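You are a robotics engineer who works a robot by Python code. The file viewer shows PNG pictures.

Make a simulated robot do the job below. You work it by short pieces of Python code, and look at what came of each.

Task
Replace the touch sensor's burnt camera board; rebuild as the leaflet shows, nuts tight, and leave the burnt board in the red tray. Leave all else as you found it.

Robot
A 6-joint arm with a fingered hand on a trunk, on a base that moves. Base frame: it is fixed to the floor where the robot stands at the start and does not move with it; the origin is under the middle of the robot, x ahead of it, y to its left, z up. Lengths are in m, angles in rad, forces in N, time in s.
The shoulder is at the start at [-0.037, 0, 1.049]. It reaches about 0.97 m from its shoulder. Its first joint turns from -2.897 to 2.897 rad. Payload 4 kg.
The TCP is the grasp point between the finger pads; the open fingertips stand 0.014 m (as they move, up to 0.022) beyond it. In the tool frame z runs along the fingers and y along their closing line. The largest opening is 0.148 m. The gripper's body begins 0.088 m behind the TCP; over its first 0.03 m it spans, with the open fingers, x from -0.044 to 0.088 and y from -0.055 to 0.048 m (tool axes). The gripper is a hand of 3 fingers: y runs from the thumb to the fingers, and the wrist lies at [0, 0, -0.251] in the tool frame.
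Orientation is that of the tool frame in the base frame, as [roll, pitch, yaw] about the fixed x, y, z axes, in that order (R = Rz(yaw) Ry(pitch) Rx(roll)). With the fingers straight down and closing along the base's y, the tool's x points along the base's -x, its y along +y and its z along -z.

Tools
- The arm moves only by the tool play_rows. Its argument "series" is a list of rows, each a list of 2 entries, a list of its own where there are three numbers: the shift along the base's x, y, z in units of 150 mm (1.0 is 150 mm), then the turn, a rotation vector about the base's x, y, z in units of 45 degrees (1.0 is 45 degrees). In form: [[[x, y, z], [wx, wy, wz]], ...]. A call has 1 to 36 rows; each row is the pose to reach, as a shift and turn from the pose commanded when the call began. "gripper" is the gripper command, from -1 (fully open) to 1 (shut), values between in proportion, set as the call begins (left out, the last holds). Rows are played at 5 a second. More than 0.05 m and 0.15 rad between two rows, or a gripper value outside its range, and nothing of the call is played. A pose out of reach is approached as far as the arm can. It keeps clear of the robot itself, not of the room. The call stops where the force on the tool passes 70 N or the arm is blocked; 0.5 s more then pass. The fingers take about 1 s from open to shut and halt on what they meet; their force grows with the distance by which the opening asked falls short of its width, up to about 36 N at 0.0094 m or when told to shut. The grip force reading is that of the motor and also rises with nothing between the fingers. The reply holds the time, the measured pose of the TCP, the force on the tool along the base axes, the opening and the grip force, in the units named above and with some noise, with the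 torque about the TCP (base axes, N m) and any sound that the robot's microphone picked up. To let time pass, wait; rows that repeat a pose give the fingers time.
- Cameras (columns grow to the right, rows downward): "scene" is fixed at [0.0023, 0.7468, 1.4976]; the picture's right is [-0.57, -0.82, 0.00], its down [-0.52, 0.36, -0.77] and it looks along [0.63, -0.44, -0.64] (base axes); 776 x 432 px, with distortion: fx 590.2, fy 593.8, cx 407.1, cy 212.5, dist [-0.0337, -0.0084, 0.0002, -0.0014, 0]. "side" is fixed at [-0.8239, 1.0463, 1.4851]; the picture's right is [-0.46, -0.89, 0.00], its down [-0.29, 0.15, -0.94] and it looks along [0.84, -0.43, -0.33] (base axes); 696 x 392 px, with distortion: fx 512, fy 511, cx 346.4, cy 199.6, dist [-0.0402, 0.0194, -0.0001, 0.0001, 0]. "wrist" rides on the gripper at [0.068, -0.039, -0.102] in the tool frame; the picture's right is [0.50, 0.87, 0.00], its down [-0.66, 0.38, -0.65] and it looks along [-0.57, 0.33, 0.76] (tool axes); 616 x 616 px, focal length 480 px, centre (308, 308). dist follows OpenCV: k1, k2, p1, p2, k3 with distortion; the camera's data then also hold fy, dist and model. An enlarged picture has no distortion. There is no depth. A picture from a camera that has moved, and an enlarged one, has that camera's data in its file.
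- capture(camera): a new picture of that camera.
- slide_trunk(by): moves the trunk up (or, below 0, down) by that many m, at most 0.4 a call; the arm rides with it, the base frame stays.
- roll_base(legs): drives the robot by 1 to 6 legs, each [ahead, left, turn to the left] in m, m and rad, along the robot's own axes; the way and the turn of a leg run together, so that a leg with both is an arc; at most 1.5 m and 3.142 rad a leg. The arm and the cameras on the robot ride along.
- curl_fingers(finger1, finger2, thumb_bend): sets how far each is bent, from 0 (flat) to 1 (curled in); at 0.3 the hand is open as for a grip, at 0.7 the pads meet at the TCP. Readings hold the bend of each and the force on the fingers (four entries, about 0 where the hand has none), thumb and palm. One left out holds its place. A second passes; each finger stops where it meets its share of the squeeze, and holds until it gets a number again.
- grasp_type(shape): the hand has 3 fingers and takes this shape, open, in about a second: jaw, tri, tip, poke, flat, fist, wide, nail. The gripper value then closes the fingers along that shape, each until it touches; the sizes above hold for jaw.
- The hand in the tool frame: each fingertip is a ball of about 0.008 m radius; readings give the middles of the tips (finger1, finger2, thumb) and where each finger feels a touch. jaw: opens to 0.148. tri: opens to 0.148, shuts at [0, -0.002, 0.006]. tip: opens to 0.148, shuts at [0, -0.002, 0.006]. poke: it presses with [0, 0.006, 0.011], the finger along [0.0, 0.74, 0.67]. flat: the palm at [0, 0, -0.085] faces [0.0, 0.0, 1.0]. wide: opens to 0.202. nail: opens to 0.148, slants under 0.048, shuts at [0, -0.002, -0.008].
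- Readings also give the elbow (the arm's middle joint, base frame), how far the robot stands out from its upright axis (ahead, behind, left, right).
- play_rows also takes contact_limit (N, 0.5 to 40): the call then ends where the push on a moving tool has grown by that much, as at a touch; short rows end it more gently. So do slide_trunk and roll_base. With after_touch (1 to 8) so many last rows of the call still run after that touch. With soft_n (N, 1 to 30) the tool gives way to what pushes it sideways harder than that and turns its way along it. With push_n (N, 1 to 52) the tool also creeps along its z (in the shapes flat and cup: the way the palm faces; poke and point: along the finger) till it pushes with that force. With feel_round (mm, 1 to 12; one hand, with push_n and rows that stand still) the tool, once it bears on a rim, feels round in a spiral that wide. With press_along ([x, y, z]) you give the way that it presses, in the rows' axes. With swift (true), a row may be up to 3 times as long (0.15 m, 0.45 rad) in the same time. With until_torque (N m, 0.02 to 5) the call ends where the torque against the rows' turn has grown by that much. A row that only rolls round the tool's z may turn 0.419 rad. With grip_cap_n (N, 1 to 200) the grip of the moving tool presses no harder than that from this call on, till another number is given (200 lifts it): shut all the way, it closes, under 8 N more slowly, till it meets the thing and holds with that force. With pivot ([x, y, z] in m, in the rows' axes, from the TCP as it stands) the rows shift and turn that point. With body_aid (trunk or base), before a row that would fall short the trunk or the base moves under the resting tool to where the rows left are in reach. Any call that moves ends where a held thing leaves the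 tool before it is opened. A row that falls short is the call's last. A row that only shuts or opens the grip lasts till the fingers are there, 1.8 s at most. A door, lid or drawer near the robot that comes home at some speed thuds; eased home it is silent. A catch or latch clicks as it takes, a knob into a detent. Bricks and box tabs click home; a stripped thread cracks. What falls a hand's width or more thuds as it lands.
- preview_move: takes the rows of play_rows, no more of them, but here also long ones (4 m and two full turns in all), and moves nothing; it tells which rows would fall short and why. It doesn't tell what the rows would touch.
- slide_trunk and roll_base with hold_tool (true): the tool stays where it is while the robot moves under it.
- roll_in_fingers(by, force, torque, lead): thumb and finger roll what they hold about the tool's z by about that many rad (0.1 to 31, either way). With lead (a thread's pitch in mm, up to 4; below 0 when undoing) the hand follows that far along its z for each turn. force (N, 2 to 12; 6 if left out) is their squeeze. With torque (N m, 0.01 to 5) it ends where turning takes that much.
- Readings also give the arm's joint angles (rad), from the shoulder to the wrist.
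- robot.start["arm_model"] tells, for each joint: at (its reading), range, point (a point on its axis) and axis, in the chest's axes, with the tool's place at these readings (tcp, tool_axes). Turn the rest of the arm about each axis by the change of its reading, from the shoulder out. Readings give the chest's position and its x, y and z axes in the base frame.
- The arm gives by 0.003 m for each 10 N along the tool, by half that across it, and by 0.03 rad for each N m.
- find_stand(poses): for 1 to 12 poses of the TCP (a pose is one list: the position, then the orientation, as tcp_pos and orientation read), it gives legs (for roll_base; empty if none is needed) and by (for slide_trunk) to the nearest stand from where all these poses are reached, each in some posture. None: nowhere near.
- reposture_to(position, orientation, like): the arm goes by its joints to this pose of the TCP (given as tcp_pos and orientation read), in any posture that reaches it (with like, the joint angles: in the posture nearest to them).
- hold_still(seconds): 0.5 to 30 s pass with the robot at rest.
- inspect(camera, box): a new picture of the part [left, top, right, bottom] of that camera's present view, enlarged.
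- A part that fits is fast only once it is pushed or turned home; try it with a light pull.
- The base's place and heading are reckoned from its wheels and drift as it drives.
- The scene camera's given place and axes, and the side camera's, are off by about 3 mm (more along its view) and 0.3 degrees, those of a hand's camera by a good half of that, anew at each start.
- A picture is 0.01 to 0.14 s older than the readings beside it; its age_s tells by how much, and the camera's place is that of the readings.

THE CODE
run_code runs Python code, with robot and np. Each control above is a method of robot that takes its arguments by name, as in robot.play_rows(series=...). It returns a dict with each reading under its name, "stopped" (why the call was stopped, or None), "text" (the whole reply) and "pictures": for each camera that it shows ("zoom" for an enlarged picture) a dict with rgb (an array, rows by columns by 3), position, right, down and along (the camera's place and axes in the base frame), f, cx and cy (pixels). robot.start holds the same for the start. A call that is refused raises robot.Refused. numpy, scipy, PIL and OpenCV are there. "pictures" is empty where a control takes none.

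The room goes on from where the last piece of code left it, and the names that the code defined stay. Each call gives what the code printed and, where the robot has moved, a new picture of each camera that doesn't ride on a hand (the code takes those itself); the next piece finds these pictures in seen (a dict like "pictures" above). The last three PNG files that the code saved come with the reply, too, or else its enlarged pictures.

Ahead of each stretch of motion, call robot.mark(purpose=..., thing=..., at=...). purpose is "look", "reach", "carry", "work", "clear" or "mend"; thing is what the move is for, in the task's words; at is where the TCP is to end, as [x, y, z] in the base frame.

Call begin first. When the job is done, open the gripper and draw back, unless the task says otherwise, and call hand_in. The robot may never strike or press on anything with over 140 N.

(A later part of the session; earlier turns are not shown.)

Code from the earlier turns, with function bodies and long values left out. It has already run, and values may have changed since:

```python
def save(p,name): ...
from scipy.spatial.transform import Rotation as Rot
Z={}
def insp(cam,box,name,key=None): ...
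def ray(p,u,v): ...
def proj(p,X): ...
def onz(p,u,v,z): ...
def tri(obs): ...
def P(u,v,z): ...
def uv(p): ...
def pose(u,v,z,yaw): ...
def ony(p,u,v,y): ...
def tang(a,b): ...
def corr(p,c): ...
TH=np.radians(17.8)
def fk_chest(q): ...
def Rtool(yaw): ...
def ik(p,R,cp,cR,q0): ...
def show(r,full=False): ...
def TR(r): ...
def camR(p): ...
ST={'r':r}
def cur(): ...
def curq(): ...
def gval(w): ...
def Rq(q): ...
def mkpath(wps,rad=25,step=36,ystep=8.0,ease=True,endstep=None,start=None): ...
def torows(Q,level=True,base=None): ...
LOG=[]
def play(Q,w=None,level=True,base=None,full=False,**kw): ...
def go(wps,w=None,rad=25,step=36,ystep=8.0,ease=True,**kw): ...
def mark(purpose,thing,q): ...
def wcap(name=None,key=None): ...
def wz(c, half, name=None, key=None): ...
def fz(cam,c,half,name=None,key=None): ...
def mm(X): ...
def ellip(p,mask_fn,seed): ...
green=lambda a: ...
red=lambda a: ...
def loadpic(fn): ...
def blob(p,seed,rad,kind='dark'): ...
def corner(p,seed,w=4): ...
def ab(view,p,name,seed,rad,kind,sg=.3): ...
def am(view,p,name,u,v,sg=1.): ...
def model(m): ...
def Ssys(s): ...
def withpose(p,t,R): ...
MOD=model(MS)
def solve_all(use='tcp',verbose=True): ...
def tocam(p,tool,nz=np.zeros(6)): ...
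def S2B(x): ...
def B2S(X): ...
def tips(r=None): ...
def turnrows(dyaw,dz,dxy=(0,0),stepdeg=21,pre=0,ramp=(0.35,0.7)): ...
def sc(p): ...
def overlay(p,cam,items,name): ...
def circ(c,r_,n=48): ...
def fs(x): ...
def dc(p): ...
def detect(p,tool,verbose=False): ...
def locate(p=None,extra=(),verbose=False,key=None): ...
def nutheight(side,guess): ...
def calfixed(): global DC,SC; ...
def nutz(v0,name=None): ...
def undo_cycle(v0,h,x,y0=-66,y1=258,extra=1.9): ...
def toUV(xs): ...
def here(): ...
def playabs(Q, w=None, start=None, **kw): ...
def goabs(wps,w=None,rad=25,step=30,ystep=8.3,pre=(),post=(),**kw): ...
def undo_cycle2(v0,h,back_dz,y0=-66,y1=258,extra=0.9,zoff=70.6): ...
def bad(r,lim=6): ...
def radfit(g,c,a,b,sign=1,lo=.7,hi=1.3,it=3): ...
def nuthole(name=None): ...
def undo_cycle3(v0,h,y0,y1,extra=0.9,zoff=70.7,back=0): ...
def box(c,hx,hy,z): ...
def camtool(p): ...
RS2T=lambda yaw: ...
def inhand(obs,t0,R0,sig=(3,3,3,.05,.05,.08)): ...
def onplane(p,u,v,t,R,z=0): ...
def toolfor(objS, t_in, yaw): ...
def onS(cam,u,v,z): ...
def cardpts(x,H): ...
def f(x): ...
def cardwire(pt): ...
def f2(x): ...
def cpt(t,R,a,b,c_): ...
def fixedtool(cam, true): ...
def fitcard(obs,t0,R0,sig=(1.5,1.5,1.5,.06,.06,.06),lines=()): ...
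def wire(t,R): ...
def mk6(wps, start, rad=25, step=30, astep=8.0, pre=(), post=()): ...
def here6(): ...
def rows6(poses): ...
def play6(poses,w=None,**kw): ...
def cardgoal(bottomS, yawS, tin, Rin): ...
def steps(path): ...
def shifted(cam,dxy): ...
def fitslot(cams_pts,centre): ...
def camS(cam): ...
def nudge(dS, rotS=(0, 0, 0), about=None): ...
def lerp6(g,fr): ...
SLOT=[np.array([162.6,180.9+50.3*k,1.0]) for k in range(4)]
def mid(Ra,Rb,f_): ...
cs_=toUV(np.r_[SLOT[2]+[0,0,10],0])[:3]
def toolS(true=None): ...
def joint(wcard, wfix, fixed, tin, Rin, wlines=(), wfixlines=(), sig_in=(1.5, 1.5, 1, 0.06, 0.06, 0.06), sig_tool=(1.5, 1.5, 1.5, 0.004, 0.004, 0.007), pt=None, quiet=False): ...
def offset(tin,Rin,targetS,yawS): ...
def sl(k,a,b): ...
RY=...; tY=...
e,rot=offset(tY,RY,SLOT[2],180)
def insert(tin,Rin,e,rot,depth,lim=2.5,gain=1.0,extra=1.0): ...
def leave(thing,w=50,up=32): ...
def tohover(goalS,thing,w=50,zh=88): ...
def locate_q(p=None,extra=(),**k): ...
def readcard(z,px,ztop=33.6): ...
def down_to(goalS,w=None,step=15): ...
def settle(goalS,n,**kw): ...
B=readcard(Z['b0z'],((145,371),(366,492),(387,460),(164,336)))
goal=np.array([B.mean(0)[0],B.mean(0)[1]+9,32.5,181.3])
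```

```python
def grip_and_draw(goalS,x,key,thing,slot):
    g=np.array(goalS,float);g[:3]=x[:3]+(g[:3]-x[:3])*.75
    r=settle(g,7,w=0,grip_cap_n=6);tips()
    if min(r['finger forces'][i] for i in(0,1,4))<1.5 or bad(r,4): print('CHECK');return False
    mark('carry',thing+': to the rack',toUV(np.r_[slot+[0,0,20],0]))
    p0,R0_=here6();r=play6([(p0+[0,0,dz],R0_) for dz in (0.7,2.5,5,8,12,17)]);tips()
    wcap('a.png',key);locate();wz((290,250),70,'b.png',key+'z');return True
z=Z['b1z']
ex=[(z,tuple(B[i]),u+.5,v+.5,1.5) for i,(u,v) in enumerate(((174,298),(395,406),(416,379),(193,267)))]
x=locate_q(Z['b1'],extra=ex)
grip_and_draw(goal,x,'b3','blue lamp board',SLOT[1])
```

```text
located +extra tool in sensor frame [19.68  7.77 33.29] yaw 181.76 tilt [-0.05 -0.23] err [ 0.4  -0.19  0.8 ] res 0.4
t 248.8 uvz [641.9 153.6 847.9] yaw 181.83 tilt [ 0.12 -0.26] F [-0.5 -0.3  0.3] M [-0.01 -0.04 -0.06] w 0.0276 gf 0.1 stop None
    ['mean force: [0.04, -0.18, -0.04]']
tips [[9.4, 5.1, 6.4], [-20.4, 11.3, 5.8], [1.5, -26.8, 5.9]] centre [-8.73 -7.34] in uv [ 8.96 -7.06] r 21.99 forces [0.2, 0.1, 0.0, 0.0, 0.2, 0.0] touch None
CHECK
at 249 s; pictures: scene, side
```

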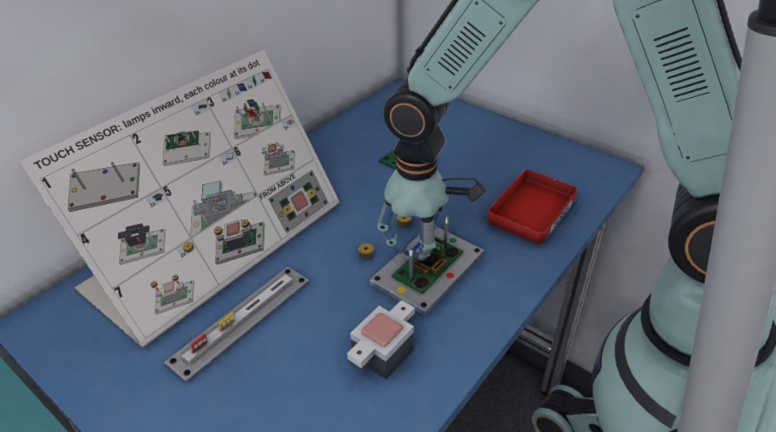

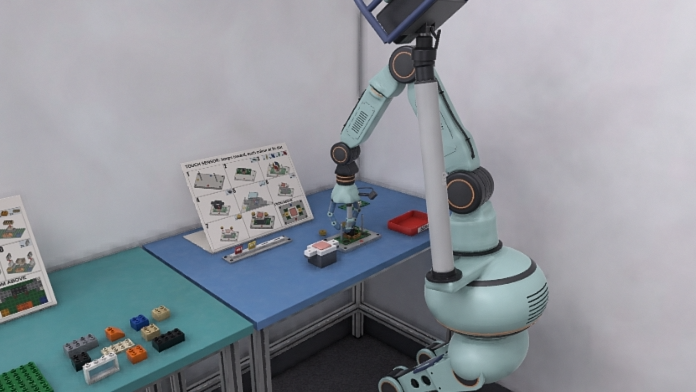

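```python
print(LOG[-1])
wcap('a.png');wz((290,250),110,'b.png')
r=robot.hold_still(seconds=0.5);ST['r']=r;show(r);tips()
wcap();wz((290,250),110,'c.png');
```

```text
t: 248.8
tcp_pos: [0.5642, 0.3425, 0.8479]
orientation: [-3.137, 0.002, -2.799]
contact_force: [-0.4, -0.4, 0.3]
mean force: [0.04, -0.18, -0.04]
moment: [0.0, -0.04, -0.06]
gripper_width: 0.0276
gripper_force: 0.1
shape: tip
bend: [0.69, 0.62, 0.59]
finger forces: [0.2, 0.1, 0.0, 0.0, 0.2, 0.0]
fingertips: [[0.0094, 0.0051, 0.0064], [-0.0204, 0.0113, 0.0058], [0.0015, -0.0268, 0.0059]]
joint angles: [-0.208, 0.248, 0.0, 2.166, -0.079, 0.552, -1.318]
elbow: [0.3811, 0.225, 1.3724]
joints allow a turn about the tool's z of: [4.363, -1.571]
trunk travel left (down, up): [-0.2, 0.117]
robot x, y, heading: [0.2537, 0.1519, 0.326]
stands out: [0.417, 0.309, 0.347, 0.26]
chest position: [0.1879, 0.1309, 1.0549]
chest axes: [[0.9326, 0.3135, -0.1789], [-0.3186, 0.9479, 0.0], [0.1696, 0.057, 0.9839]]
t 249.3 uvz [641.4 153.4 847.7] yaw 181.83 tilt [ 0.12 -0.26] F [-0.8 -0.6 -0.3] M [ 0.04  0.02 -0.02] w 0.0259 gf 3.4 stop None
tips [[5.8, 4.3, 5.7], [-17.0, 10.0, 5.1], [0.4, -26.2, 5.0]] centre [-9.56 -8.71] in uv [ 9.84 -8.4 ] r 20.13 forces [1.7, 0.0, 0.0, 0.0, 1.3, 0.0] touch [[-0.0001, 0.0016, 0.0065], None, [-0.0011, -0.0185, 0.0055]]
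at 249 s; pictures: scene, side, a.png, b.png, c.png
```

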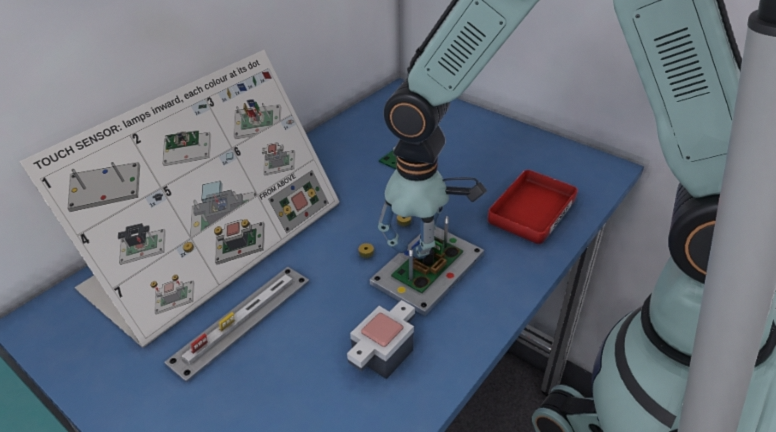

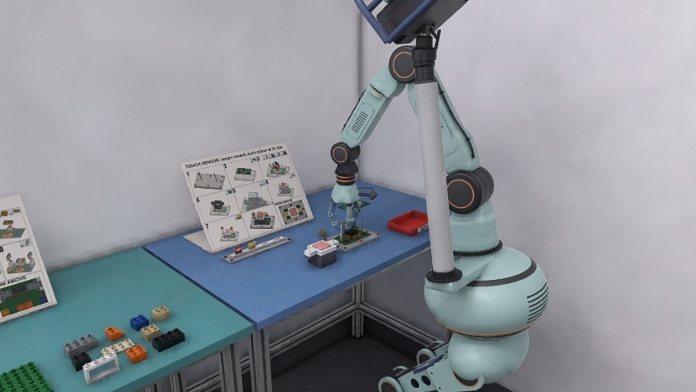

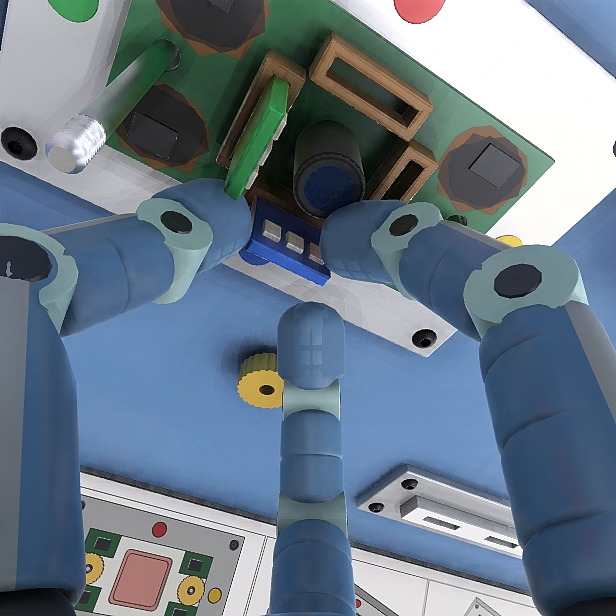

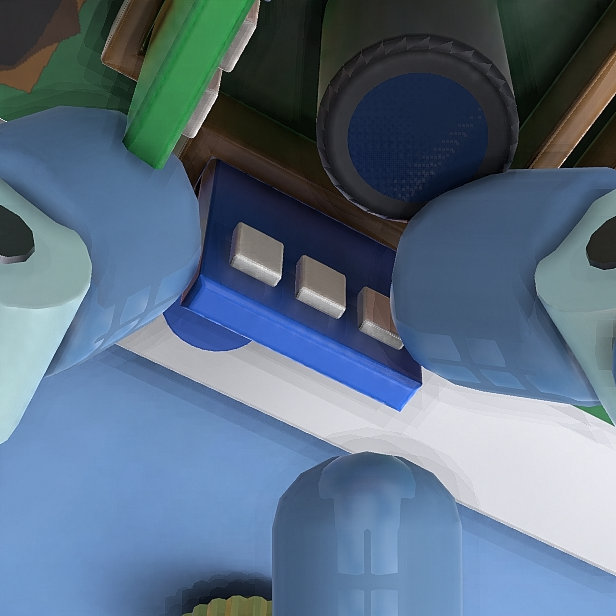

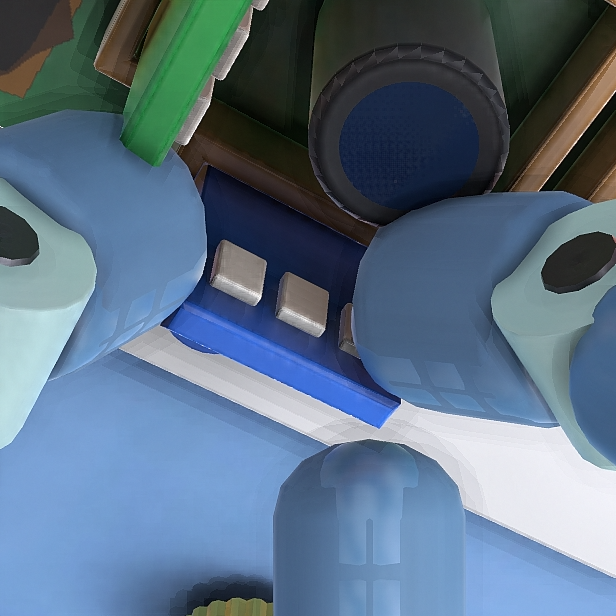

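```python
r=robot.hold_still(seconds=1.3);ST['r']=r;show(r);tips()
wcap('a.png','b2');x=locate();wz((290,250),110,'c.png','b2z');
```

```text
t 250.6 uvz [641.4 153.3 847.8] yaw 181.83 tilt [ 0.12 -0.26] F [-2.7 -0.6 -0.6] M [-0.05  0.02 -0.01] w 0.0245 gf 4.9 stop None
tips [[6.2, 4.2, 5.8], [-14.5, 8.5, 3.9], [-0.1, -25.1, 4.4]] centre [-7.18 -8.25] in uv [ 7.44 -8.02] r 18.28 forces [2.5, 0.0, 0.0, 0.1, 2.3, 0.0] touch [[-0.0004, 0.0037, 0.0065], None, [-0.001, -0.0188, 0.0047]]
located by ['scrBL'] tool in sensor frame [20.02  9.01 31.88] yaw 180.94 tilt [ 0.12 -0.27] err [ 0.24 -0.47 -0.21] res 0.1
at 251 s; pictures: scene, side, a.png, c.png
```

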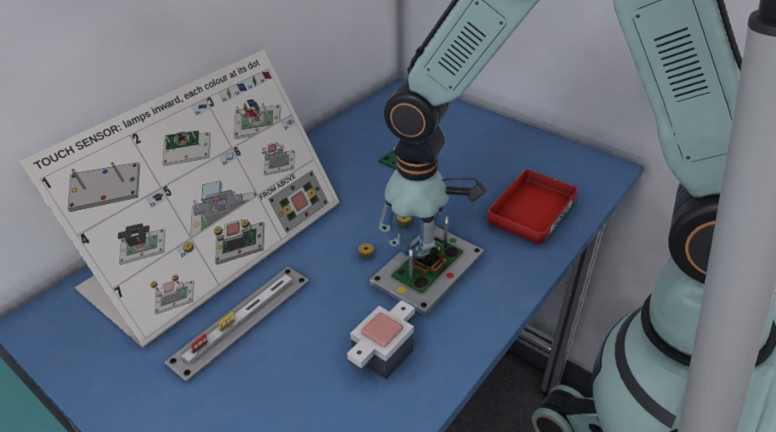

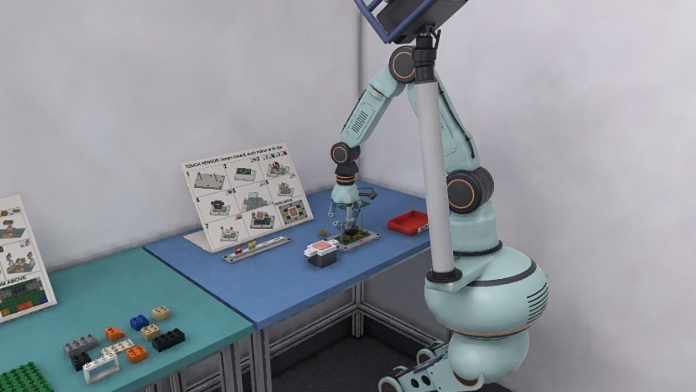

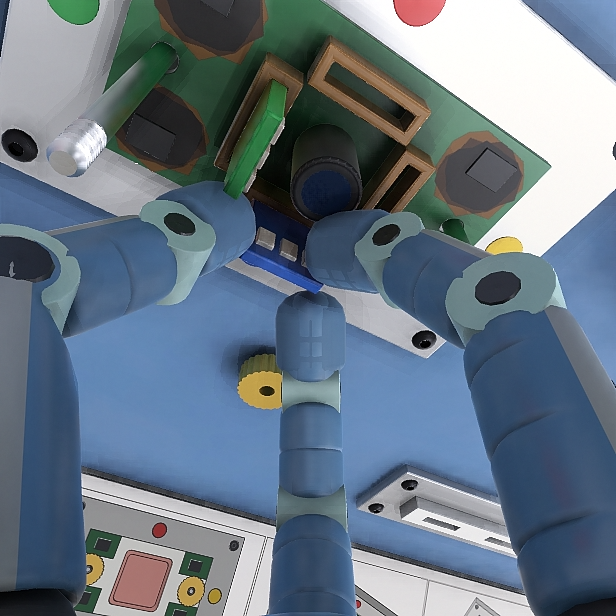

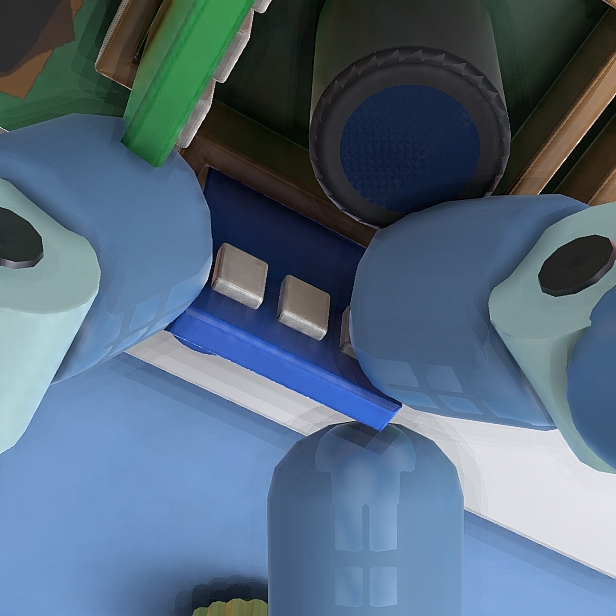

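```python
mark('mend','blue lamp board: bring the lagging finger in',here())
r=robot.curl_fingers(finger2=0.70);ST['r']=r;show(r);tips();print(r['bend'])
p0,R0_=here6();g=nudge((-1.8,0,0));r=play6([g,g]);tips()
wcap('a.png','b2');x=locate();wz((290,250),70,'c.png','b2z');
```

```text
t 251.5 uvz [641.5 153.2 848.4] yaw 181.83 tilt [ 0.12 -0.26] F [-1.5 -1.8  1.6] M [-0.04  0.04  0.  ] w 0.0126 gf 3.8 stop None
tips [[6.2, 3.3, 5.4], [-11.9, 7.9, 4.0], [0.0, -23.9, 4.8]] centre [-6.34 -8.15] in uv [ 6.6  -7.94] r 16.98 forces [3.6, 1.6, 0.0, 0.0, 3.1, 0.0] touch [[-0.0004, 0.0026, 0.0075], [-0.0063, 0.0065, 0.0038], [-0.0007, -0.0179, 0.0064]]
[0.71, 0.67, 0.61]
t 252.1 uvz [640.7 152.9 849.2] yaw 181.83 tilt [ 0.12 -0.26] F [-0.1 -0.6  1.9] M [0.02 0.   0.  ] w 0.0124 gf 4.3 stop None
tips [[5.1, 3.2, 4.9], [-12.7, 8.6, 5.2], [0.0, -23.9, 4.8]] centre [-8.12 -8.34] in uv [ 8.38 -8.08] r 17.55 forces [2.9, 2.4, 0.1, 0.1, 2.9, 0.0] touch [[-0.0009, 0.0023, 0.0073], [-0.0075, 0.0064, 0.0048], [-0.001, -0.0183, 0.0059]]
located by ['scrBL'] tool in sensor frame [18.7   8.57 32.8 ] yaw 181.06 tilt [ 0.11 -0.29] err [-0.41 -0.51 -0.69] res 0.1
at 253 s; pictures: scene, side, a.png, c.png
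```

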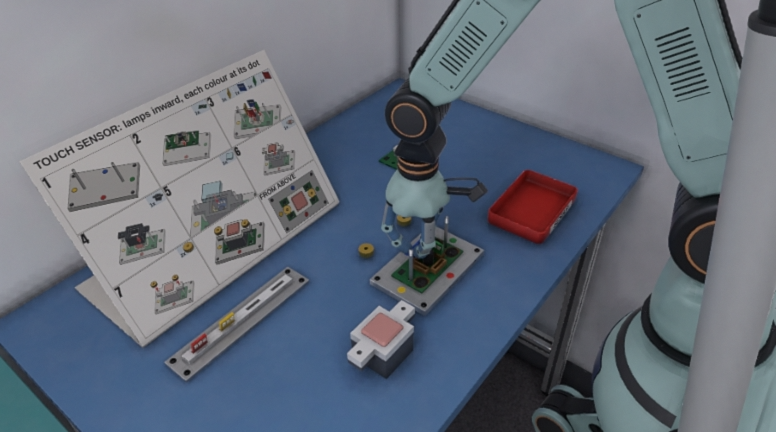

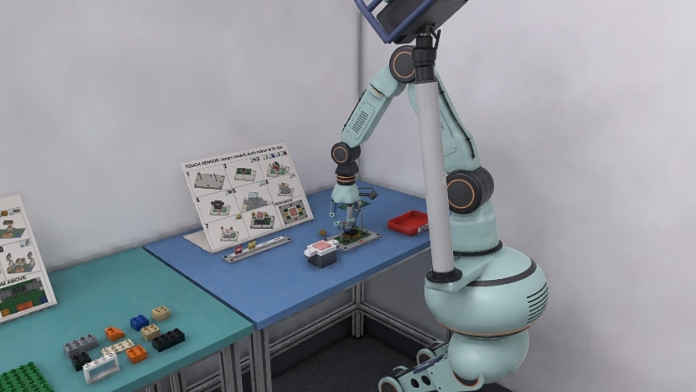

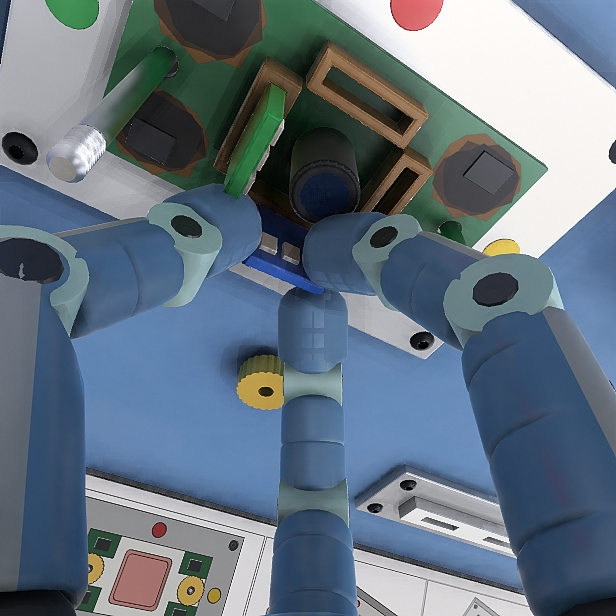

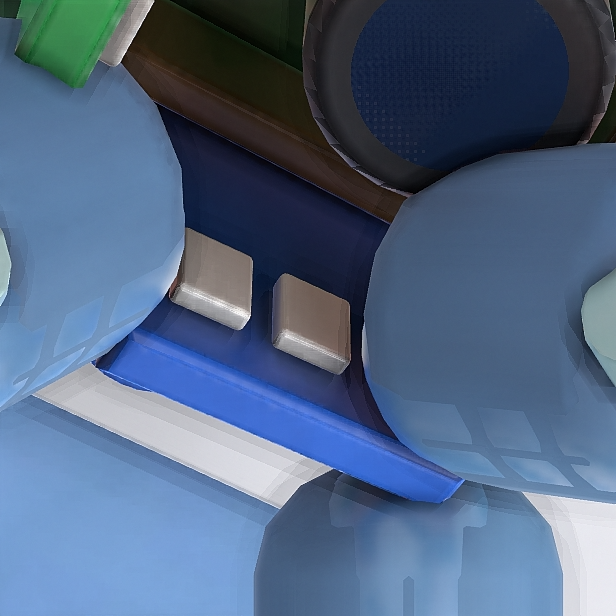

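```python
names='show tips cur curq here here6 play playabs goabs play6 mk6 lerp6 nudge mid settle down_to tohover leave grip_and_draw readcard onS tocam camtool camS sc dc fixedtool wz fz overlay wire cpt fitcard cardgoal joint offset insert toolS inhand toolfor RS2T blob corner mark wcap locate locate_q turnrows undo_cycle3 nutz bad sl Rtool P uv mm S2B B2S toUV'.split()
print(MOD)
print(ST['r']['text'])
print(list(Z.keys()))
wcap('a.png');locate();wz((290,250),70,'b.png')
fz('scene',(640,150,840),40,'c.png')
```

```text
{'red': (np.float64(-42.90699479948756), 0, np.float64(1.7877301478318834e-06)), 'blue': (np.float64(42.90699479948756), 0, np.float64(1.7877301478318834e-06)), 'yellow': (0, np.float64(71.85147555181048), np.float64(1.7877301478318834e-06)), 'green': (0, np.float64(-71.85147555181048), np.float64(1.7877301478318834e-06)), 'nutR': (0, -48, np.float64(71.61146692757897)), 'nutL': (0, 48, np.float64(71.61146692757897)), 'scrFL': (np.float64(-45.84352369218678), np.float64(75.73502939117208), np.float64(0.2186028650442754)), 'covFL': (np.float64(-30.877357442367707), np.float64(30.879861202439653), np.float64(56.55255925561695)), 'inFL': (np.float64(-11.891792944845985), np.float64(30.879861202439653), np.float64(56.55255925561695)), 'brdFL': (np.float64(-30.91855848176396), np.float64(58.65256421459708), np.float64(3.3662676911550236)), 'scrFR': (np.float64(-45.84352369218678), np.float64(-75.73502939117208), np.float64(0.2186028650442754)), 'covFR': (np.float64(-30.877357442367707), np.float64(-30.965649914405272), np.float64(56.55255925561695)), 'inFR': (np.float64(-11.891792944845985), np.float64(-30.965649914405272), np.float64(56.55255925561695)), 'brdFR': (np.float64(-30.91855848176396), np.float64(-58.65256421459708), np.float64(3.3662676911550236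)), 'scrBL': (np.float64(45.84352369218678), np.float64(75.73502939117208), np.float64(0.2186028650442754)), 'covBL': (np.float64(30.968153674477218), np.float64(30.879861202439653), np.float64(56.55255925561695)), 'inBL': (np.float64(11.982589176955496), np.float64(30.879861202439653), np.float64(56.55255925561695)), 'brdBL': (np.float64(30.91855848176396), np.float64(58.65256421459708), np.float64(3.3662676911550236)), 'scrBR': (np.float64(45.84352369218678), np.float64(-75.73502939117208), np.float64(0.2186028650442754)), 'covBR': (np.float64(30.968153674477218), np.float64(-30.965649914405272), np.float64(56.55255925561695)), 'inBR': (np.float64(11.982589176955496), np.float64(-30.965649914405272), np.float64(56.55255925561695)), 'brdBR': (np.float64(30.91855848176396), np.float64(-58.65256421459708), np.float64(3.3662676911550236))}
t: 252.1
tcp_pos: [0.5633, 0.3414, 0.8492]
orientation: [-3.137, 0.002, -2.799]
contact_force: [0.1, -0.6, 1.9]
moment: [0.02, 0.01, 0.0]
gripper_width: 0.0124
gripper_force: 4.3
shape: fingers
bend: [0.71, 0.67, 0.61]
finger forces: [2.9, 2.4, 0.1, 0.1, 2.9, 0.0]
fingertips: [[0.0051, 0.0032, 0.0049], [-0.0127, 0.0086, 0.0052], [0.0, -0.0239, 0.0048]]
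touch: [[-0.0009, 0.0023, 0.0073], [-0.0075, 0.0064, 0.0048], [-0.001, -0.0183, 0.0059]]
joint angles: [-0.208, 0.244, 0.0, 2.173, -0.08, 0.548, -1.316]
elbow: [0.3836, 0.2237, 1.3746]
joints allow a turn about the tool's z of: [4.363, -1.571]
trunk travel left (down, up): [-0.2, 0.117]
robot x, y, heading: [0.2537, 0.152, 0.326]
stands out: [0.411, 0.309, 0.347, 0.26]
chest position: [0.1879, 0.1308, 1.0549]
chest axes: [[0.9326, 0.3135, -0.1788], [-0.3186, 0.9479, 0.0001], [0.1695, 0.0569, 0.9839]]
['s0', 'd0', 'w0', 'srack', 'drack', 'sfull', 'dfull', 'body', 'sb', 'db', 'wb', 'w1a', 'w1b', 'hand1', 'w2R', 'w2L', 'w2g', 'w2r', 'w3R', 'w4R', 'w4g', 'w4r', 'hand2', 'w5R', 'w6R', 's6', 'w6a', 'w6b', 'v7', 'w7R', 's7', 'w8R', 'v9', 'w9R', 's9', 'd9', 'v10', 'w10R', 's10', 'stack0', 'stack1', 'stack2', 'stack3', 'stack4', 'open_s', 'open_d', 'ca', 'cb', 'stack5', 'stack6', 'stack7', 'cardsw', 'stack8', 'r1', 'r1z', 'r2', 'r3', 'r3z', 'r4', 'r4z', 'r5', 'r5z', 'r6', 'r6z', 'r7', 'r7d', 'r7z', 'r8', 'r8z', 'r8d', 'r8s', 'r9', 'r9z', 'r9s', 'r10', 'r10z', 'r10s', 'r11', 'r11s', 'r11d', 'r11z', 'k1', 'k1s', 'k1d', 'k1z', 'k1s2', 'k1d2', 'k2s', 'k2d', 'k3s', 'k3d', 'k4s', 'y0', 'y0z', 'y1', 'y1z', 'y2', 'y2z', 'y3', 'y3z', 'y4', 'y4z', 'y4d', 'y5', 'y5z', 'y5d', 'b0', 'b0z', 'b1', 'b1z', 'b2', 'b2z']
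located by ['scrBL'] tool in sensor frame [18.59  8.54 32.68] yaw 181.08 tilt [ 0.1  -0.29] err [-0.53 -0.55 -0.81] res 0.2
at 253 s; pictures: a.png, b.png, c.png
```

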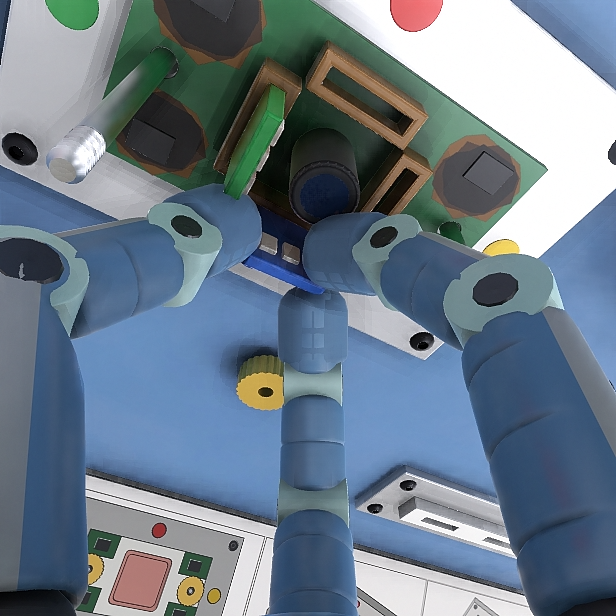

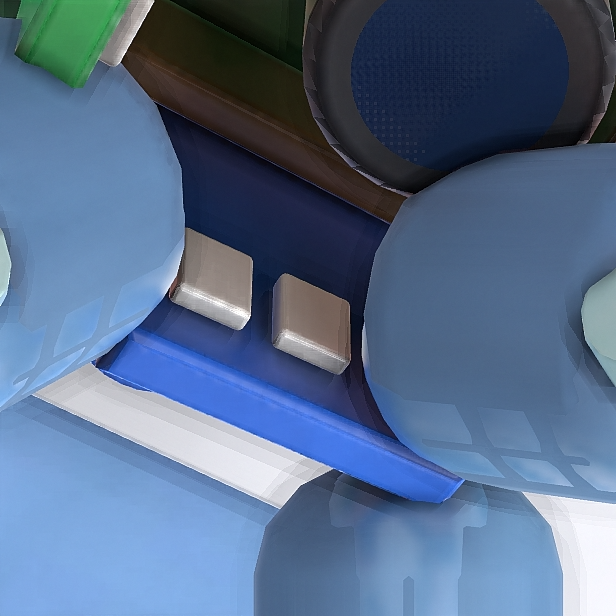

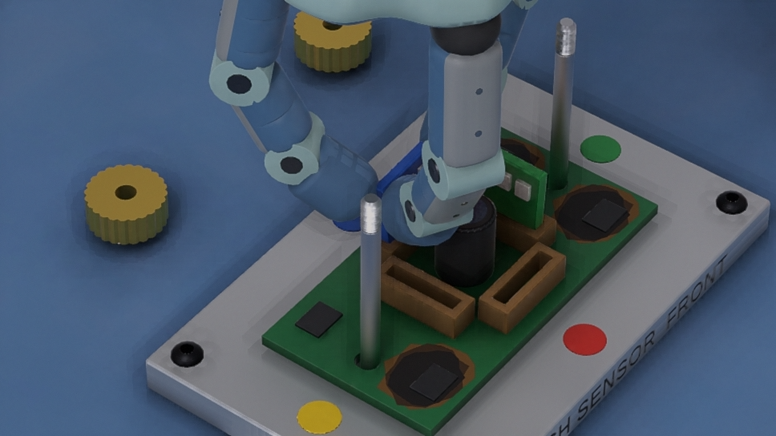

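```python
mark('carry','blue lamp board: to the rack',toUV(np.r_[SLOT[1]+[0,0,31],0]))
p0,R0_=here6();r=play6([(p0+[0,0,dz],R0_) for dz in (0.7,2.5,5,8,12,17)]);tips()
wcap('a.png','b3');locate();wz((290,250),70,'b.png','b3z')
fz('side',(640,150,850),30,'c.png','b3d')
```

```text
t 254.7 uvz [640.2 152.6 863.3] yaw 181.83 tilt [ 0.12 -0.26] F [-0.5 -0.8 -0.5] M [ 0.01 -0.03  0.01] w 0.0064 gf 0.1 stop stopped in row 6: the held thing left the tool; the commanded pose is now the measured one
    ['stopped in row 6: the held thing left the tool; the commanded pose is now the measured one']
tips [[1.0, 0.5, 3.3], [-10.8, 6.5, 7.0], [0.5, -20.0, 4.9]] centre [-11.49  -9.45] in uv [11.78 -9.08] r 15.97 forces [0.0, 0.0, 0.0, 0.1, 0.1, 0.0] touch None
located by ['yellow', 'scrBR'] tool in sensor frame [18.9   8.44 47.12] yaw 181.11 tilt [ 0.14 -0.28] err [ 0.29 -0.38 -0.48] res 0.1
at 255 s; pictures: scene, side, a.png, b.png, c.png
```

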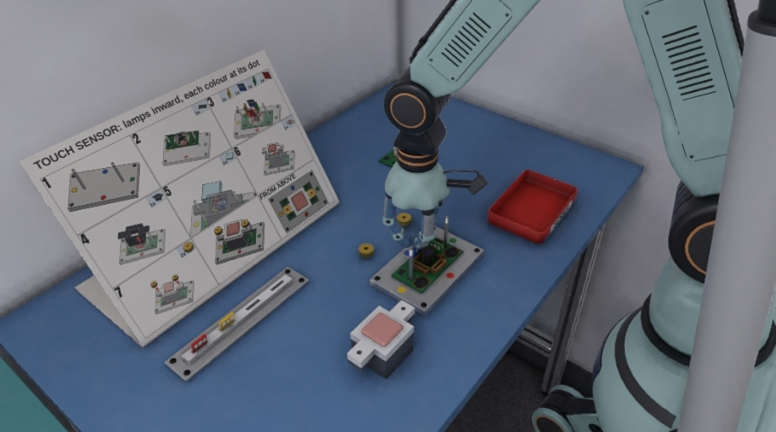

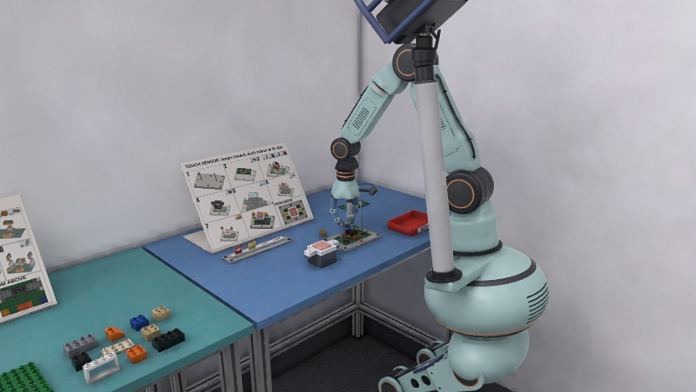

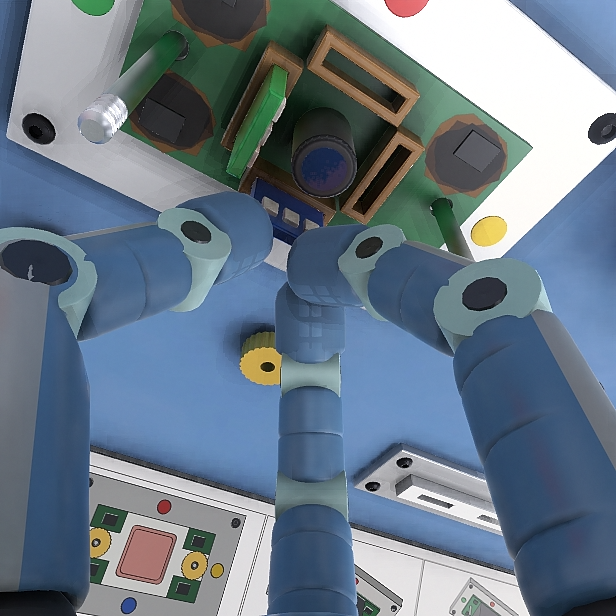

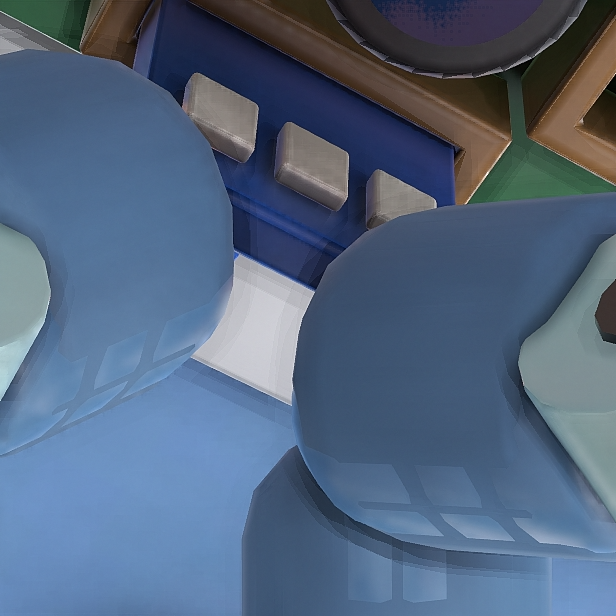

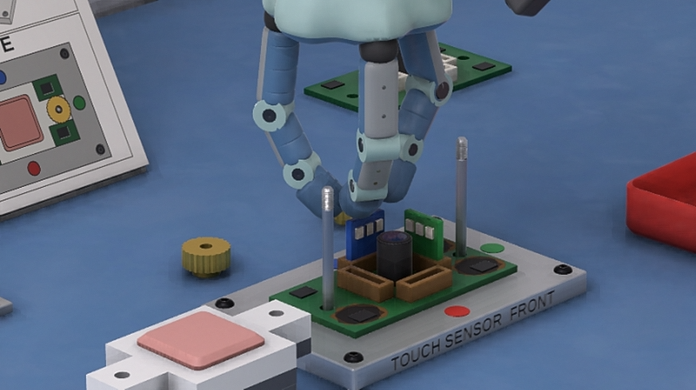

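```python
def brief(t):
    d={l.split(':')[0]:l.split(':',1)[1] for l in t.split('\n') if ':' in l}
    import json
    p=np.array(json.loads(d['tcp_pos']));o=json.loads(d['orientation']);R=Rot.from_euler('xyz',o).as_matrix()
    y=(np.degrees(np.arctan2(R[1,0],R[0,0])-TH)+80)%360-80
    print(d['t'],B2S(p).round(1),'yaw %.1f'%y,'F',d['contact_force'],'w',d['gripper_width'],'gf',d['gripper_force'],'bend',d.get('bend'),'ff',d.get('finger forces'),'\n      tips',d.get('fingertips'),'touch',d.get('touch'))
for t in LOG[-22:]: brief(t)
save(Z['y2z'],'a.png');save(Z['y3z'],'b.png');save(Z['b1z'],'c.png')
```

```text
202.5 [-13.5  -1.8  44.3] yaw 150.6 F  [-0.7, 0.1, -0.3] w  0.009 gf  0.0 bend  [0.67, 0.12, 0.66] ff  [0.1, 0.1, 0.0, 0.1, 0.0, 0.0] 
      tips  [[0.0127, 0.0049, 0.0056], [-0.0888, 0.0509, -0.005], [0.0005, -0.0145, 0.0055]] touch None
 204.0 [-14.6   1.6  87.4] yaw 150.6 F  [0.0, 0.9, -0.4] w  0.0245 gf  0.1 bend  [0.67, 0.53, 0.67] ff  [0.0, 0.0, 0.0, 0.0, 0.0, 0.0] 
      tips  [[0.0118, 0.0068, 0.0055], [-0.0342, 0.0203, 0.0057], [0.0003, -0.0138, 0.0058]] touch None
 207.9 [-11.4   1.   60.3] yaw 40.6 F  [0.9, 0.0, 0.8] w  0.0138 gf  0.1 bend  [0.67, 0.67, 0.66] ff  [0.0, 0.0, 0.1, 0.0, 0.0, 0.1] 
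      tips  [[0.0118, 0.0068, 0.0055], [-0.0121, 0.007, 0.0062], [0.0003, -0.0138, 0.0058]] touch None
 209.0 [-10.   -0.1  43.4] yaw 40.6 F  [-0.8, -1.3, -0.4] w  0.0138 gf  0.0 bend  [0.67, 0.67, 0.66] ff  [0.1, 0.0, 0.0, 0.0, 0.0, 0.0] 
      tips  [[0.0118, 0.0068, 0.0055], [-0.0121, 0.007, 0.0062], [0.0003, -0.0138, 0.0058]] touch None
 210.9 [-11.6   1.2  42.8] yaw 40.8 F  [-0.5, 1.0, 0.7] w  0.0 gf  4.3 bend  [0.69, 0.69, 0.7] ff  [5.1, 4.0, 0.0, 0.0, 2.5, 0.1] 
      tips  [[0.0078, 0.0032, 0.0066], [-0.0093, 0.0037, 0.0066], [-0.0005, -0.0063, 0.0047]] touch  [[0.0019, 0.0021, 0.0084], [-0.0036, 0.0039, 0.0072], [-0.0006, -0.0007, 0.0084]]
 213.2 [-11.7   0.   99.6] yaw 40.8 F  [-0.1, -0.1, 0.9] w  0.001 gf  4.2 bend  [0.7, 0.69, 0.7] ff  [5.1, 4.8, 0.0, 0.1, 2.1, 0.0] 
      tips  [[0.0067, 0.003, 0.0058], [-0.0093, 0.0037, 0.0066], [-0.0005, -0.0063, 0.0047]] touch  [[0.0025, 0.0035, 0.0075], [-0.0029, 0.0025, 0.0076], [-0.0007, -0.0009, 0.0072]]
 218.7 [159.5 322.5  36.1] yaw 179.2 F  [0.1, -0.3, -0.7] w  0.0004 gf  4.3 bend  [0.7, 0.69, 0.7] ff  [5.0, 4.7, 0.0, 0.0, 1.4, 0.0] 
      tips  [[0.0067, 0.003, 0.0058], [-0.0093, 0.0037, 0.0066], [-0.0005, -0.0063, 0.0047]] touch  [[0.0013, 0.0034, 0.0066], [-0.0028, 0.0025, 0.0073], [0.0006, -0.0009, 0.0088]]
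 219.8 [163.9 319.7  31.5] yaw 179.9 F  [1.2, -0.4, -0.2] w  0.0004 gf  4.4 bend  [0.7, 0.69, 0.7] ff  [5.1, 4.7, 0.0, 0.1, 1.4, 0.0] 
      tips  [[0.0067, 0.003, 0.0058], [-0.0093, 0.0037, 0.0066], [-0.0005, -0.0063, 0.0047]] touch  [[0.0021, 0.0035, 0.0071], [-0.004, 0.0022, 0.0072], [0.0, -0.0009, 0.008]]
 221.8 [163.3 319.8  21.9] yaw 179.9 F  [-0.3, -0.5, 1.1] w  0.0012 gf  5.2 bend  [0.7, 0.69, 0.7] ff  [6.1, 5.5, 0.0, 0.1, 1.6, 0.1] 
      tips  [[0.0067, 0.003, 0.0058], [-0.0093, 0.0037, 0.0066], [0.0003, -0.0055, 0.0055]] touch  [[0.002, 0.0027, 0.007], [-0.0019, 0.0039, 0.0072], [0.0003, -0.0003, 0.0072]]
 224.0 [162.9 320.5  52. ] yaw 179.8 F  [0.1, -0.1, -0.2] w  0.0156 gf  0.0 bend  [0.66, 0.66, 0.66] ff  [0.1, 0.0, 0.0, 0.0, 0.1, 0.1] 
      tips  [[0.0139, 0.0079, 0.0066], [-0.0141, 0.0087, 0.0063], [0.0003, -0.0168, 0.0058]] touch None
 227.9 [-8.2 20.1 89.4] yaw 272.5 F  [-0.8, -0.8, -0.2] w  0.0498 gf  0.2 bend  [0.57, 0.56, 0.56] ff  [0.1, 0.0, 0.0, 0.0, 0.0, 0.0] 
      tips  [[0.0284, 0.0165, 0.0062], [-0.0291, 0.0174, 0.0063], [0.0007, -0.0328, 0.0057]] touch None
 229.4 [-10.9  22.4  31. ] yaw 271.9 F  [-0.4, 0.5, 0.2] w  0.0498 gf  0.0 bend  [0.57, 0.56, 0.56] ff  [0.1, 0.1, 0.0, 0.0, 0.0, 0.0] 
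      tips  [[0.0284, 0.0165, 0.0062], [-0.0291, 0.0174, 0.0063], [0.0007, -0.0328, 0.0057]] touch None
 231.4 [-8.3 22.4 31.5] yaw 271.9 F  [0.3, 0.5, 0.4] w  0.018 gf  5.3 bend  [0.68, 0.7, 0.61] ff  [3.7, 3.3, 0.0, 0.0, 3.3, 0.1] 
      tips  [[0.0102, 0.0068, 0.0065], [-0.0067, 0.004, 0.0056], [0.0, -0.025, 0.0062]] touch  [[0.0044, 0.0028, 0.0062], [-0.0013, 0.0038, 0.006], [0.0, -0.0191, 0.0056]]
 233.1 [-8.  21.8 49.6] yaw 271.9 F  [-0.4, -0.1, -0.4] w  0.0207 gf  4.2 bend  [0.68, 0.7, 0.6] ff  [3.9, 2.9, 0.0, 0.0, 3.1, 0.2] 
      tips  [[0.0102, 0.0068, 0.0065], [-0.0058, 0.0034, 0.0045], [-0.0004, -0.0254, 0.0052]] touch  [[0.0048, 0.0028, 0.005], [0.0003, 0.0033, 0.0064], [0.0003, -0.0189, 0.005]]
 237.4 [163.4 289.8  34. ] yaw 179.7 F  [0.4, 0.7, -0.3] w  0.0195 gf  4.5 bend  [0.68, 0.7, 0.6] ff  [4.3, 3.3, 0.1, 0.1, 2.6, 0.0] 
      tips  [[0.0096, 0.007, 0.0061], [-0.0057, 0.0042, 0.0058], [-0.0001, -0.0242, 0.0045]] touch  [[0.0049, 0.0045, 0.0056], [-0.0001, 0.0041, 0.0064], [0.0005, -0.0178, 0.0046]]
 239.8 [164.6 291.5  21.1] yaw 178.2 F  [-0.3, -0.5, 0.6] w  0.0195 gf  5.1 bend  [0.68, 0.7, 0.61] ff  [5.3, 4.2, 0.0, 0.1, 3.3, 0.0] 
      tips  [[0.0096, 0.007, 0.0061], [-0.0065, 0.0053, 0.005], [-0.0001, -0.0242, 0.0045]] touch  [[0.0063, 0.0036, 0.0064], [0.0005, 0.004, 0.0051], [-0.0001, -0.0181, 0.0044]]
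 242.4 [163.6 290.5  51.4] yaw 178.2 F  [0.0, -0.4, 0.3] w  0.0511 gf  0.1 bend  [0.57, 0.57, 0.56] ff  [0.0, 0.0, 0.1, 0.0, 0.1, 0.1] 
      tips  [[0.0278, 0.0164, 0.0058], [-0.0283, 0.016, 0.0055], [-0.0003, -0.0327, 0.0041]] touch None
 245.5 [20.5  8.1 86.1] yaw 181.9 F  [-0.4, 0.0, -0.7] w  0.0511 gf  0.0 bend  [0.57, 0.57, 0.56] ff  [0.0, 0.0, 0.1, 0.0, 0.1, 0.0] 
      tips  [[0.0278, 0.0164, 0.0058], [-0.0283, 0.016, 0.0055], [-0.0003, -0.0327, 0.0041]] touch None
 246.9 [19.3  8.  32.5] yaw 182.3 F  [-0.7, 0.3, 0.3] w  0.0511 gf  0.1 bend  [0.57, 0.57, 0.56] ff  [0.1, 0.0, 0.1, 0.0, 0.1, 0.0] 
      tips  [[0.0278, 0.0164, 0.0058], [-0.0283, 0.016, 0.0055], [-0.0003, -0.0327, 0.0041]] touch None
 248.8 [20.3  9.8 32.2] yaw 181.8 F  [-0.4, -0.4, 0.3] w  0.0276 gf  0.1 bend  [0.69, 0.62, 0.59] ff  [0.2, 0.1, 0.0, 0.0, 0.2, 0.0] 
      tips  [[0.0094, 0.0051, 0.0064], [-0.0204, 0.0113, 0.0058], [0.0015, -0.0268, 0.0059]] touch None
 252.1 [19.1  9.1 33.5] yaw 181.8 F  [0.1, -0.6, 1.9] w  0.0124 gf  4.3 bend  [0.71, 0.67, 0.61] ff  [2.9, 2.4, 0.1, 0.1, 2.9, 0.0] 
      tips  [[0.0051, 0.0032, 0.0049], [-0.0127, 0.0086, 0.0052], [0.0, -0.0239, 0.0048]] touch  [[-0.0009, 0.0023, 0.0073], [-0.0075, 0.0064, 0.0048], [-0.001, -0.0183, 0.0059]]
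 254.7 [18.6  8.8 47.6] yaw 181.8 F  [-0.2, -0.9, -0.5] w  0.0064 gf  0.1 bend  [0.73, 0.67, 0.62] ff  [0.0, 0.0, 0.0, 0.1, 0.1, 0.0] 
      tips  [[0.001, 0.0005, 0.0033], [-0.0108, 0.0065, 0.007], [0.0005, -0.02, 0.0049]] touch None
at 255 s; pictures: a.png, b.png, c.png
```

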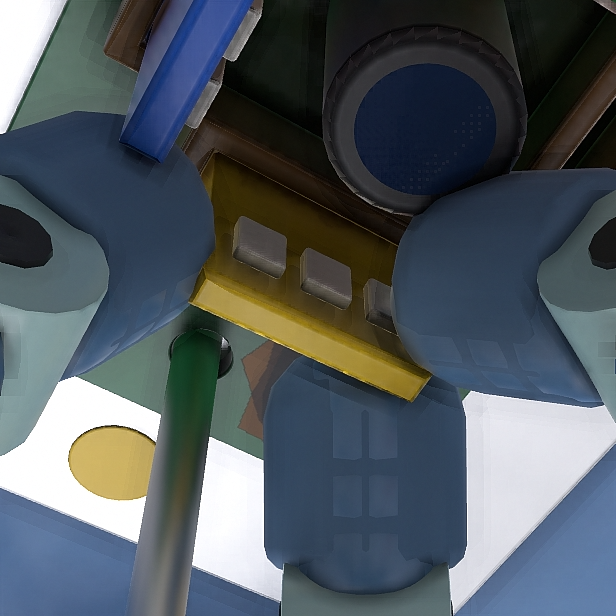

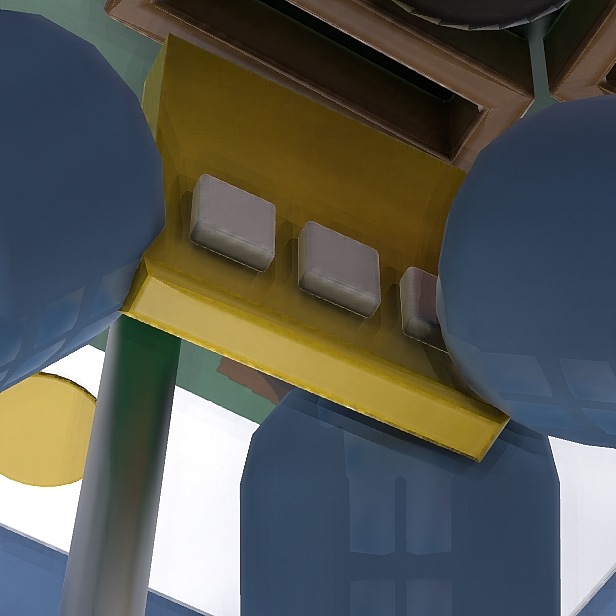

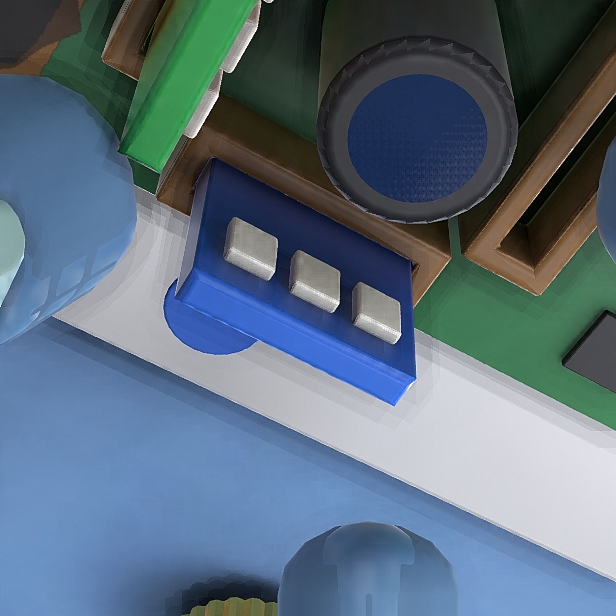

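```python
goal=np.array([21.6,9.0,31.0,180.0])
mark('mend','blue lamp board: grip anew',toUV(goal))
tg=toUV(goal);p0,R0_=here6();Rg=Rtool(tg[3])
rows=[(np.r_[p0[:2]+(tg[:2]-p0[:2])*f_,p0[2]+dz],mid(R0_,Rg,f_)) for f_,dz in ((.3,1),(.7,1),(1,0),(1,-3),(1,-8),(1,-13))]+[(tg[:3],Rg)]
r=play6(rows,w=48);tips()
wcap('a.png','b4');x=locate();z=wz((290,250),70,'b.png','b4z')
```

```text
t 256.6 uvz [643.  152.9 845.9] yaw 181.03 tilt [ 0.18 -0.2 ] F [0.5 0.  1. ] M [0.   0.01 0.05] w 0.0474 gf 0.0 stop None
tips [[28.1, 16.2, 5.8], [-27.8, 16.7, 5.0], [0.5, -32.2, 5.9]] centre [0.   0.15] in uv [-0.01  0.15] r 32.36 forces [0.0, 0.0, 0.1, 0.0, 0.1, 0.1] touch None
located by ['scrBL'] tool in sensor frame [21.56  9.54 30.68] yaw 180.23 tilt [ 0.18 -0.18] err [0.12 0.51 0.48] res 0.1
at 257 s; pictures: scene, side, a.png, b.png
```

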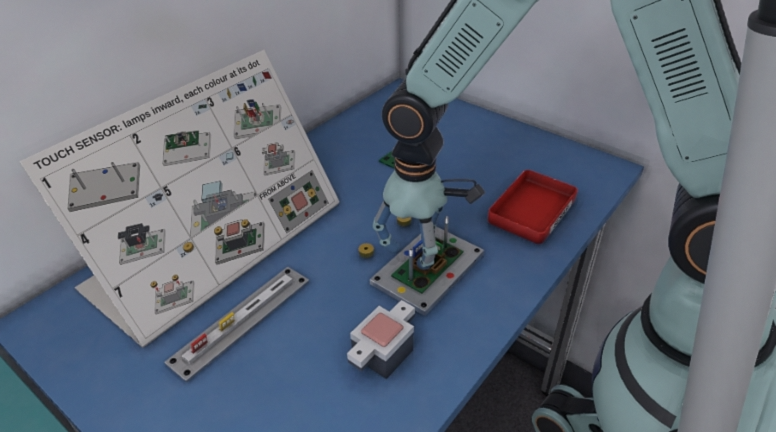

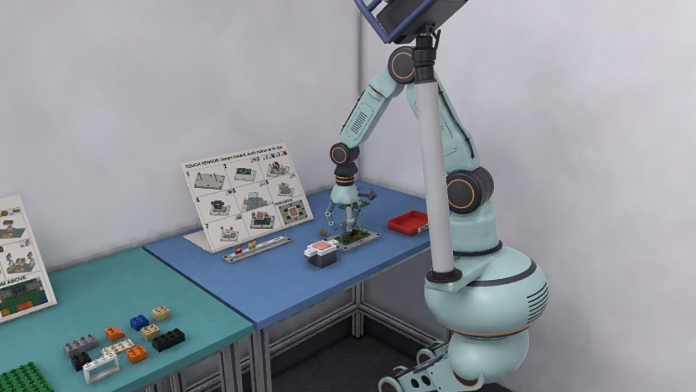

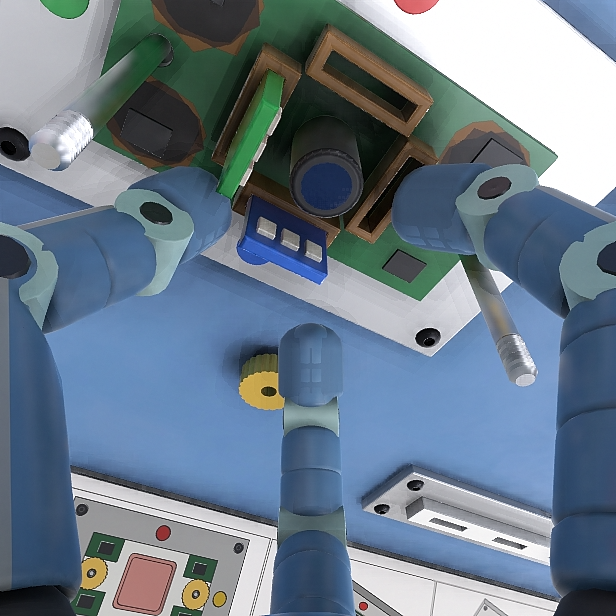

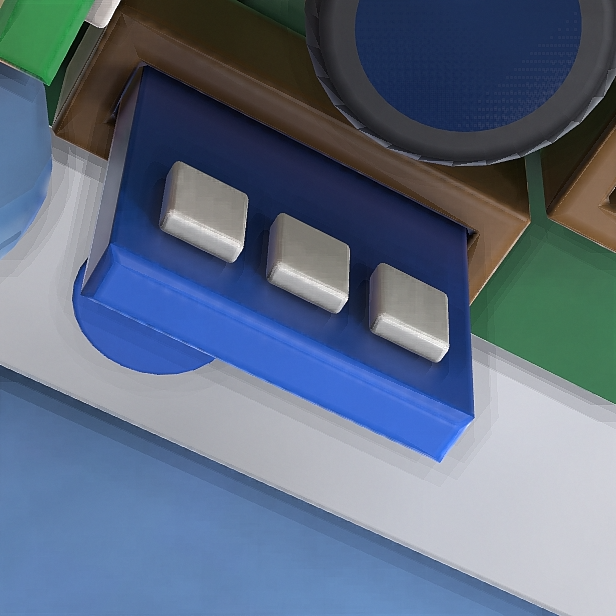

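```python
Y=readcard(Z['b4z'],[(82,296),(441,462),(474,418),(111,243)])
c=tocam(Z['b4z'],Z['b4z']['tool'],ST['nz'])
print([onS(c,u,v,12.4).round(2) for u,v in ((143,62),(480,227),(528,213),(53,133))])
print(x)
```

```text
[[ 22.74 -11.36  33.6 ]
 [ 22.68  12.34  33.6 ]
 [ 18.87  12.31  33.6 ]
 [ 18.73 -11.44  33.6 ]] [20.76  0.46 33.6 ]
[array([ 18.83, -11.57,  12.4 ]), array([18.38, 13.17, 12.4 ]), array([15.85, 15.35, 12.4 ]), array([ 26.31, -14.39,  12.4 ])]
[ 21.5595   9.5426  30.6775 180.2254]
at 257 s; pictures: none, as the robot has not moved
```

```python
p0,R0_=here6()
r=play6([(p0,R0_)]*8,w=0,grip_cap_n=7.5);tips()
wcap('a.png','b5');locate();z=wz((290,250),70,'b.png','b5z')
```

```text
t 259.9 uvz [643.  152.8 846.1] yaw 180.80 tilt [ 0.06 -0.26] F [ 0.2  0.2 -0.3] M [0.03 0.01 0.  ] w 0.0182 gf 5.6 stop None
    ['mean force: [0.18, -0.38, 0.02]']
tips [[9.5, 5.1, 6.0], [-7.1, 3.7, 5.5], [0.1, -25.0, 6.3]] centre [ 2.35 -9.18] in uv [-2.22 -9.22] r 15.98 forces [5.0, 3.5, 0.0, 0.0, 4.5, 0.1] touch [[0.0056, 0.002, 0.0052], [-0.001, 0.002, 0.0061], [-0.0002, -0.0188, 0.0053]]
located by ['scrBL'] tool in sensor frame [21.65  9.36 30.89] yaw 179.97 tilt [ 0.07 -0.24] err [0.24 0.43 0.5 ] res 0.1
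at 260 s; pictures: scene, side, a.png, b.png
```

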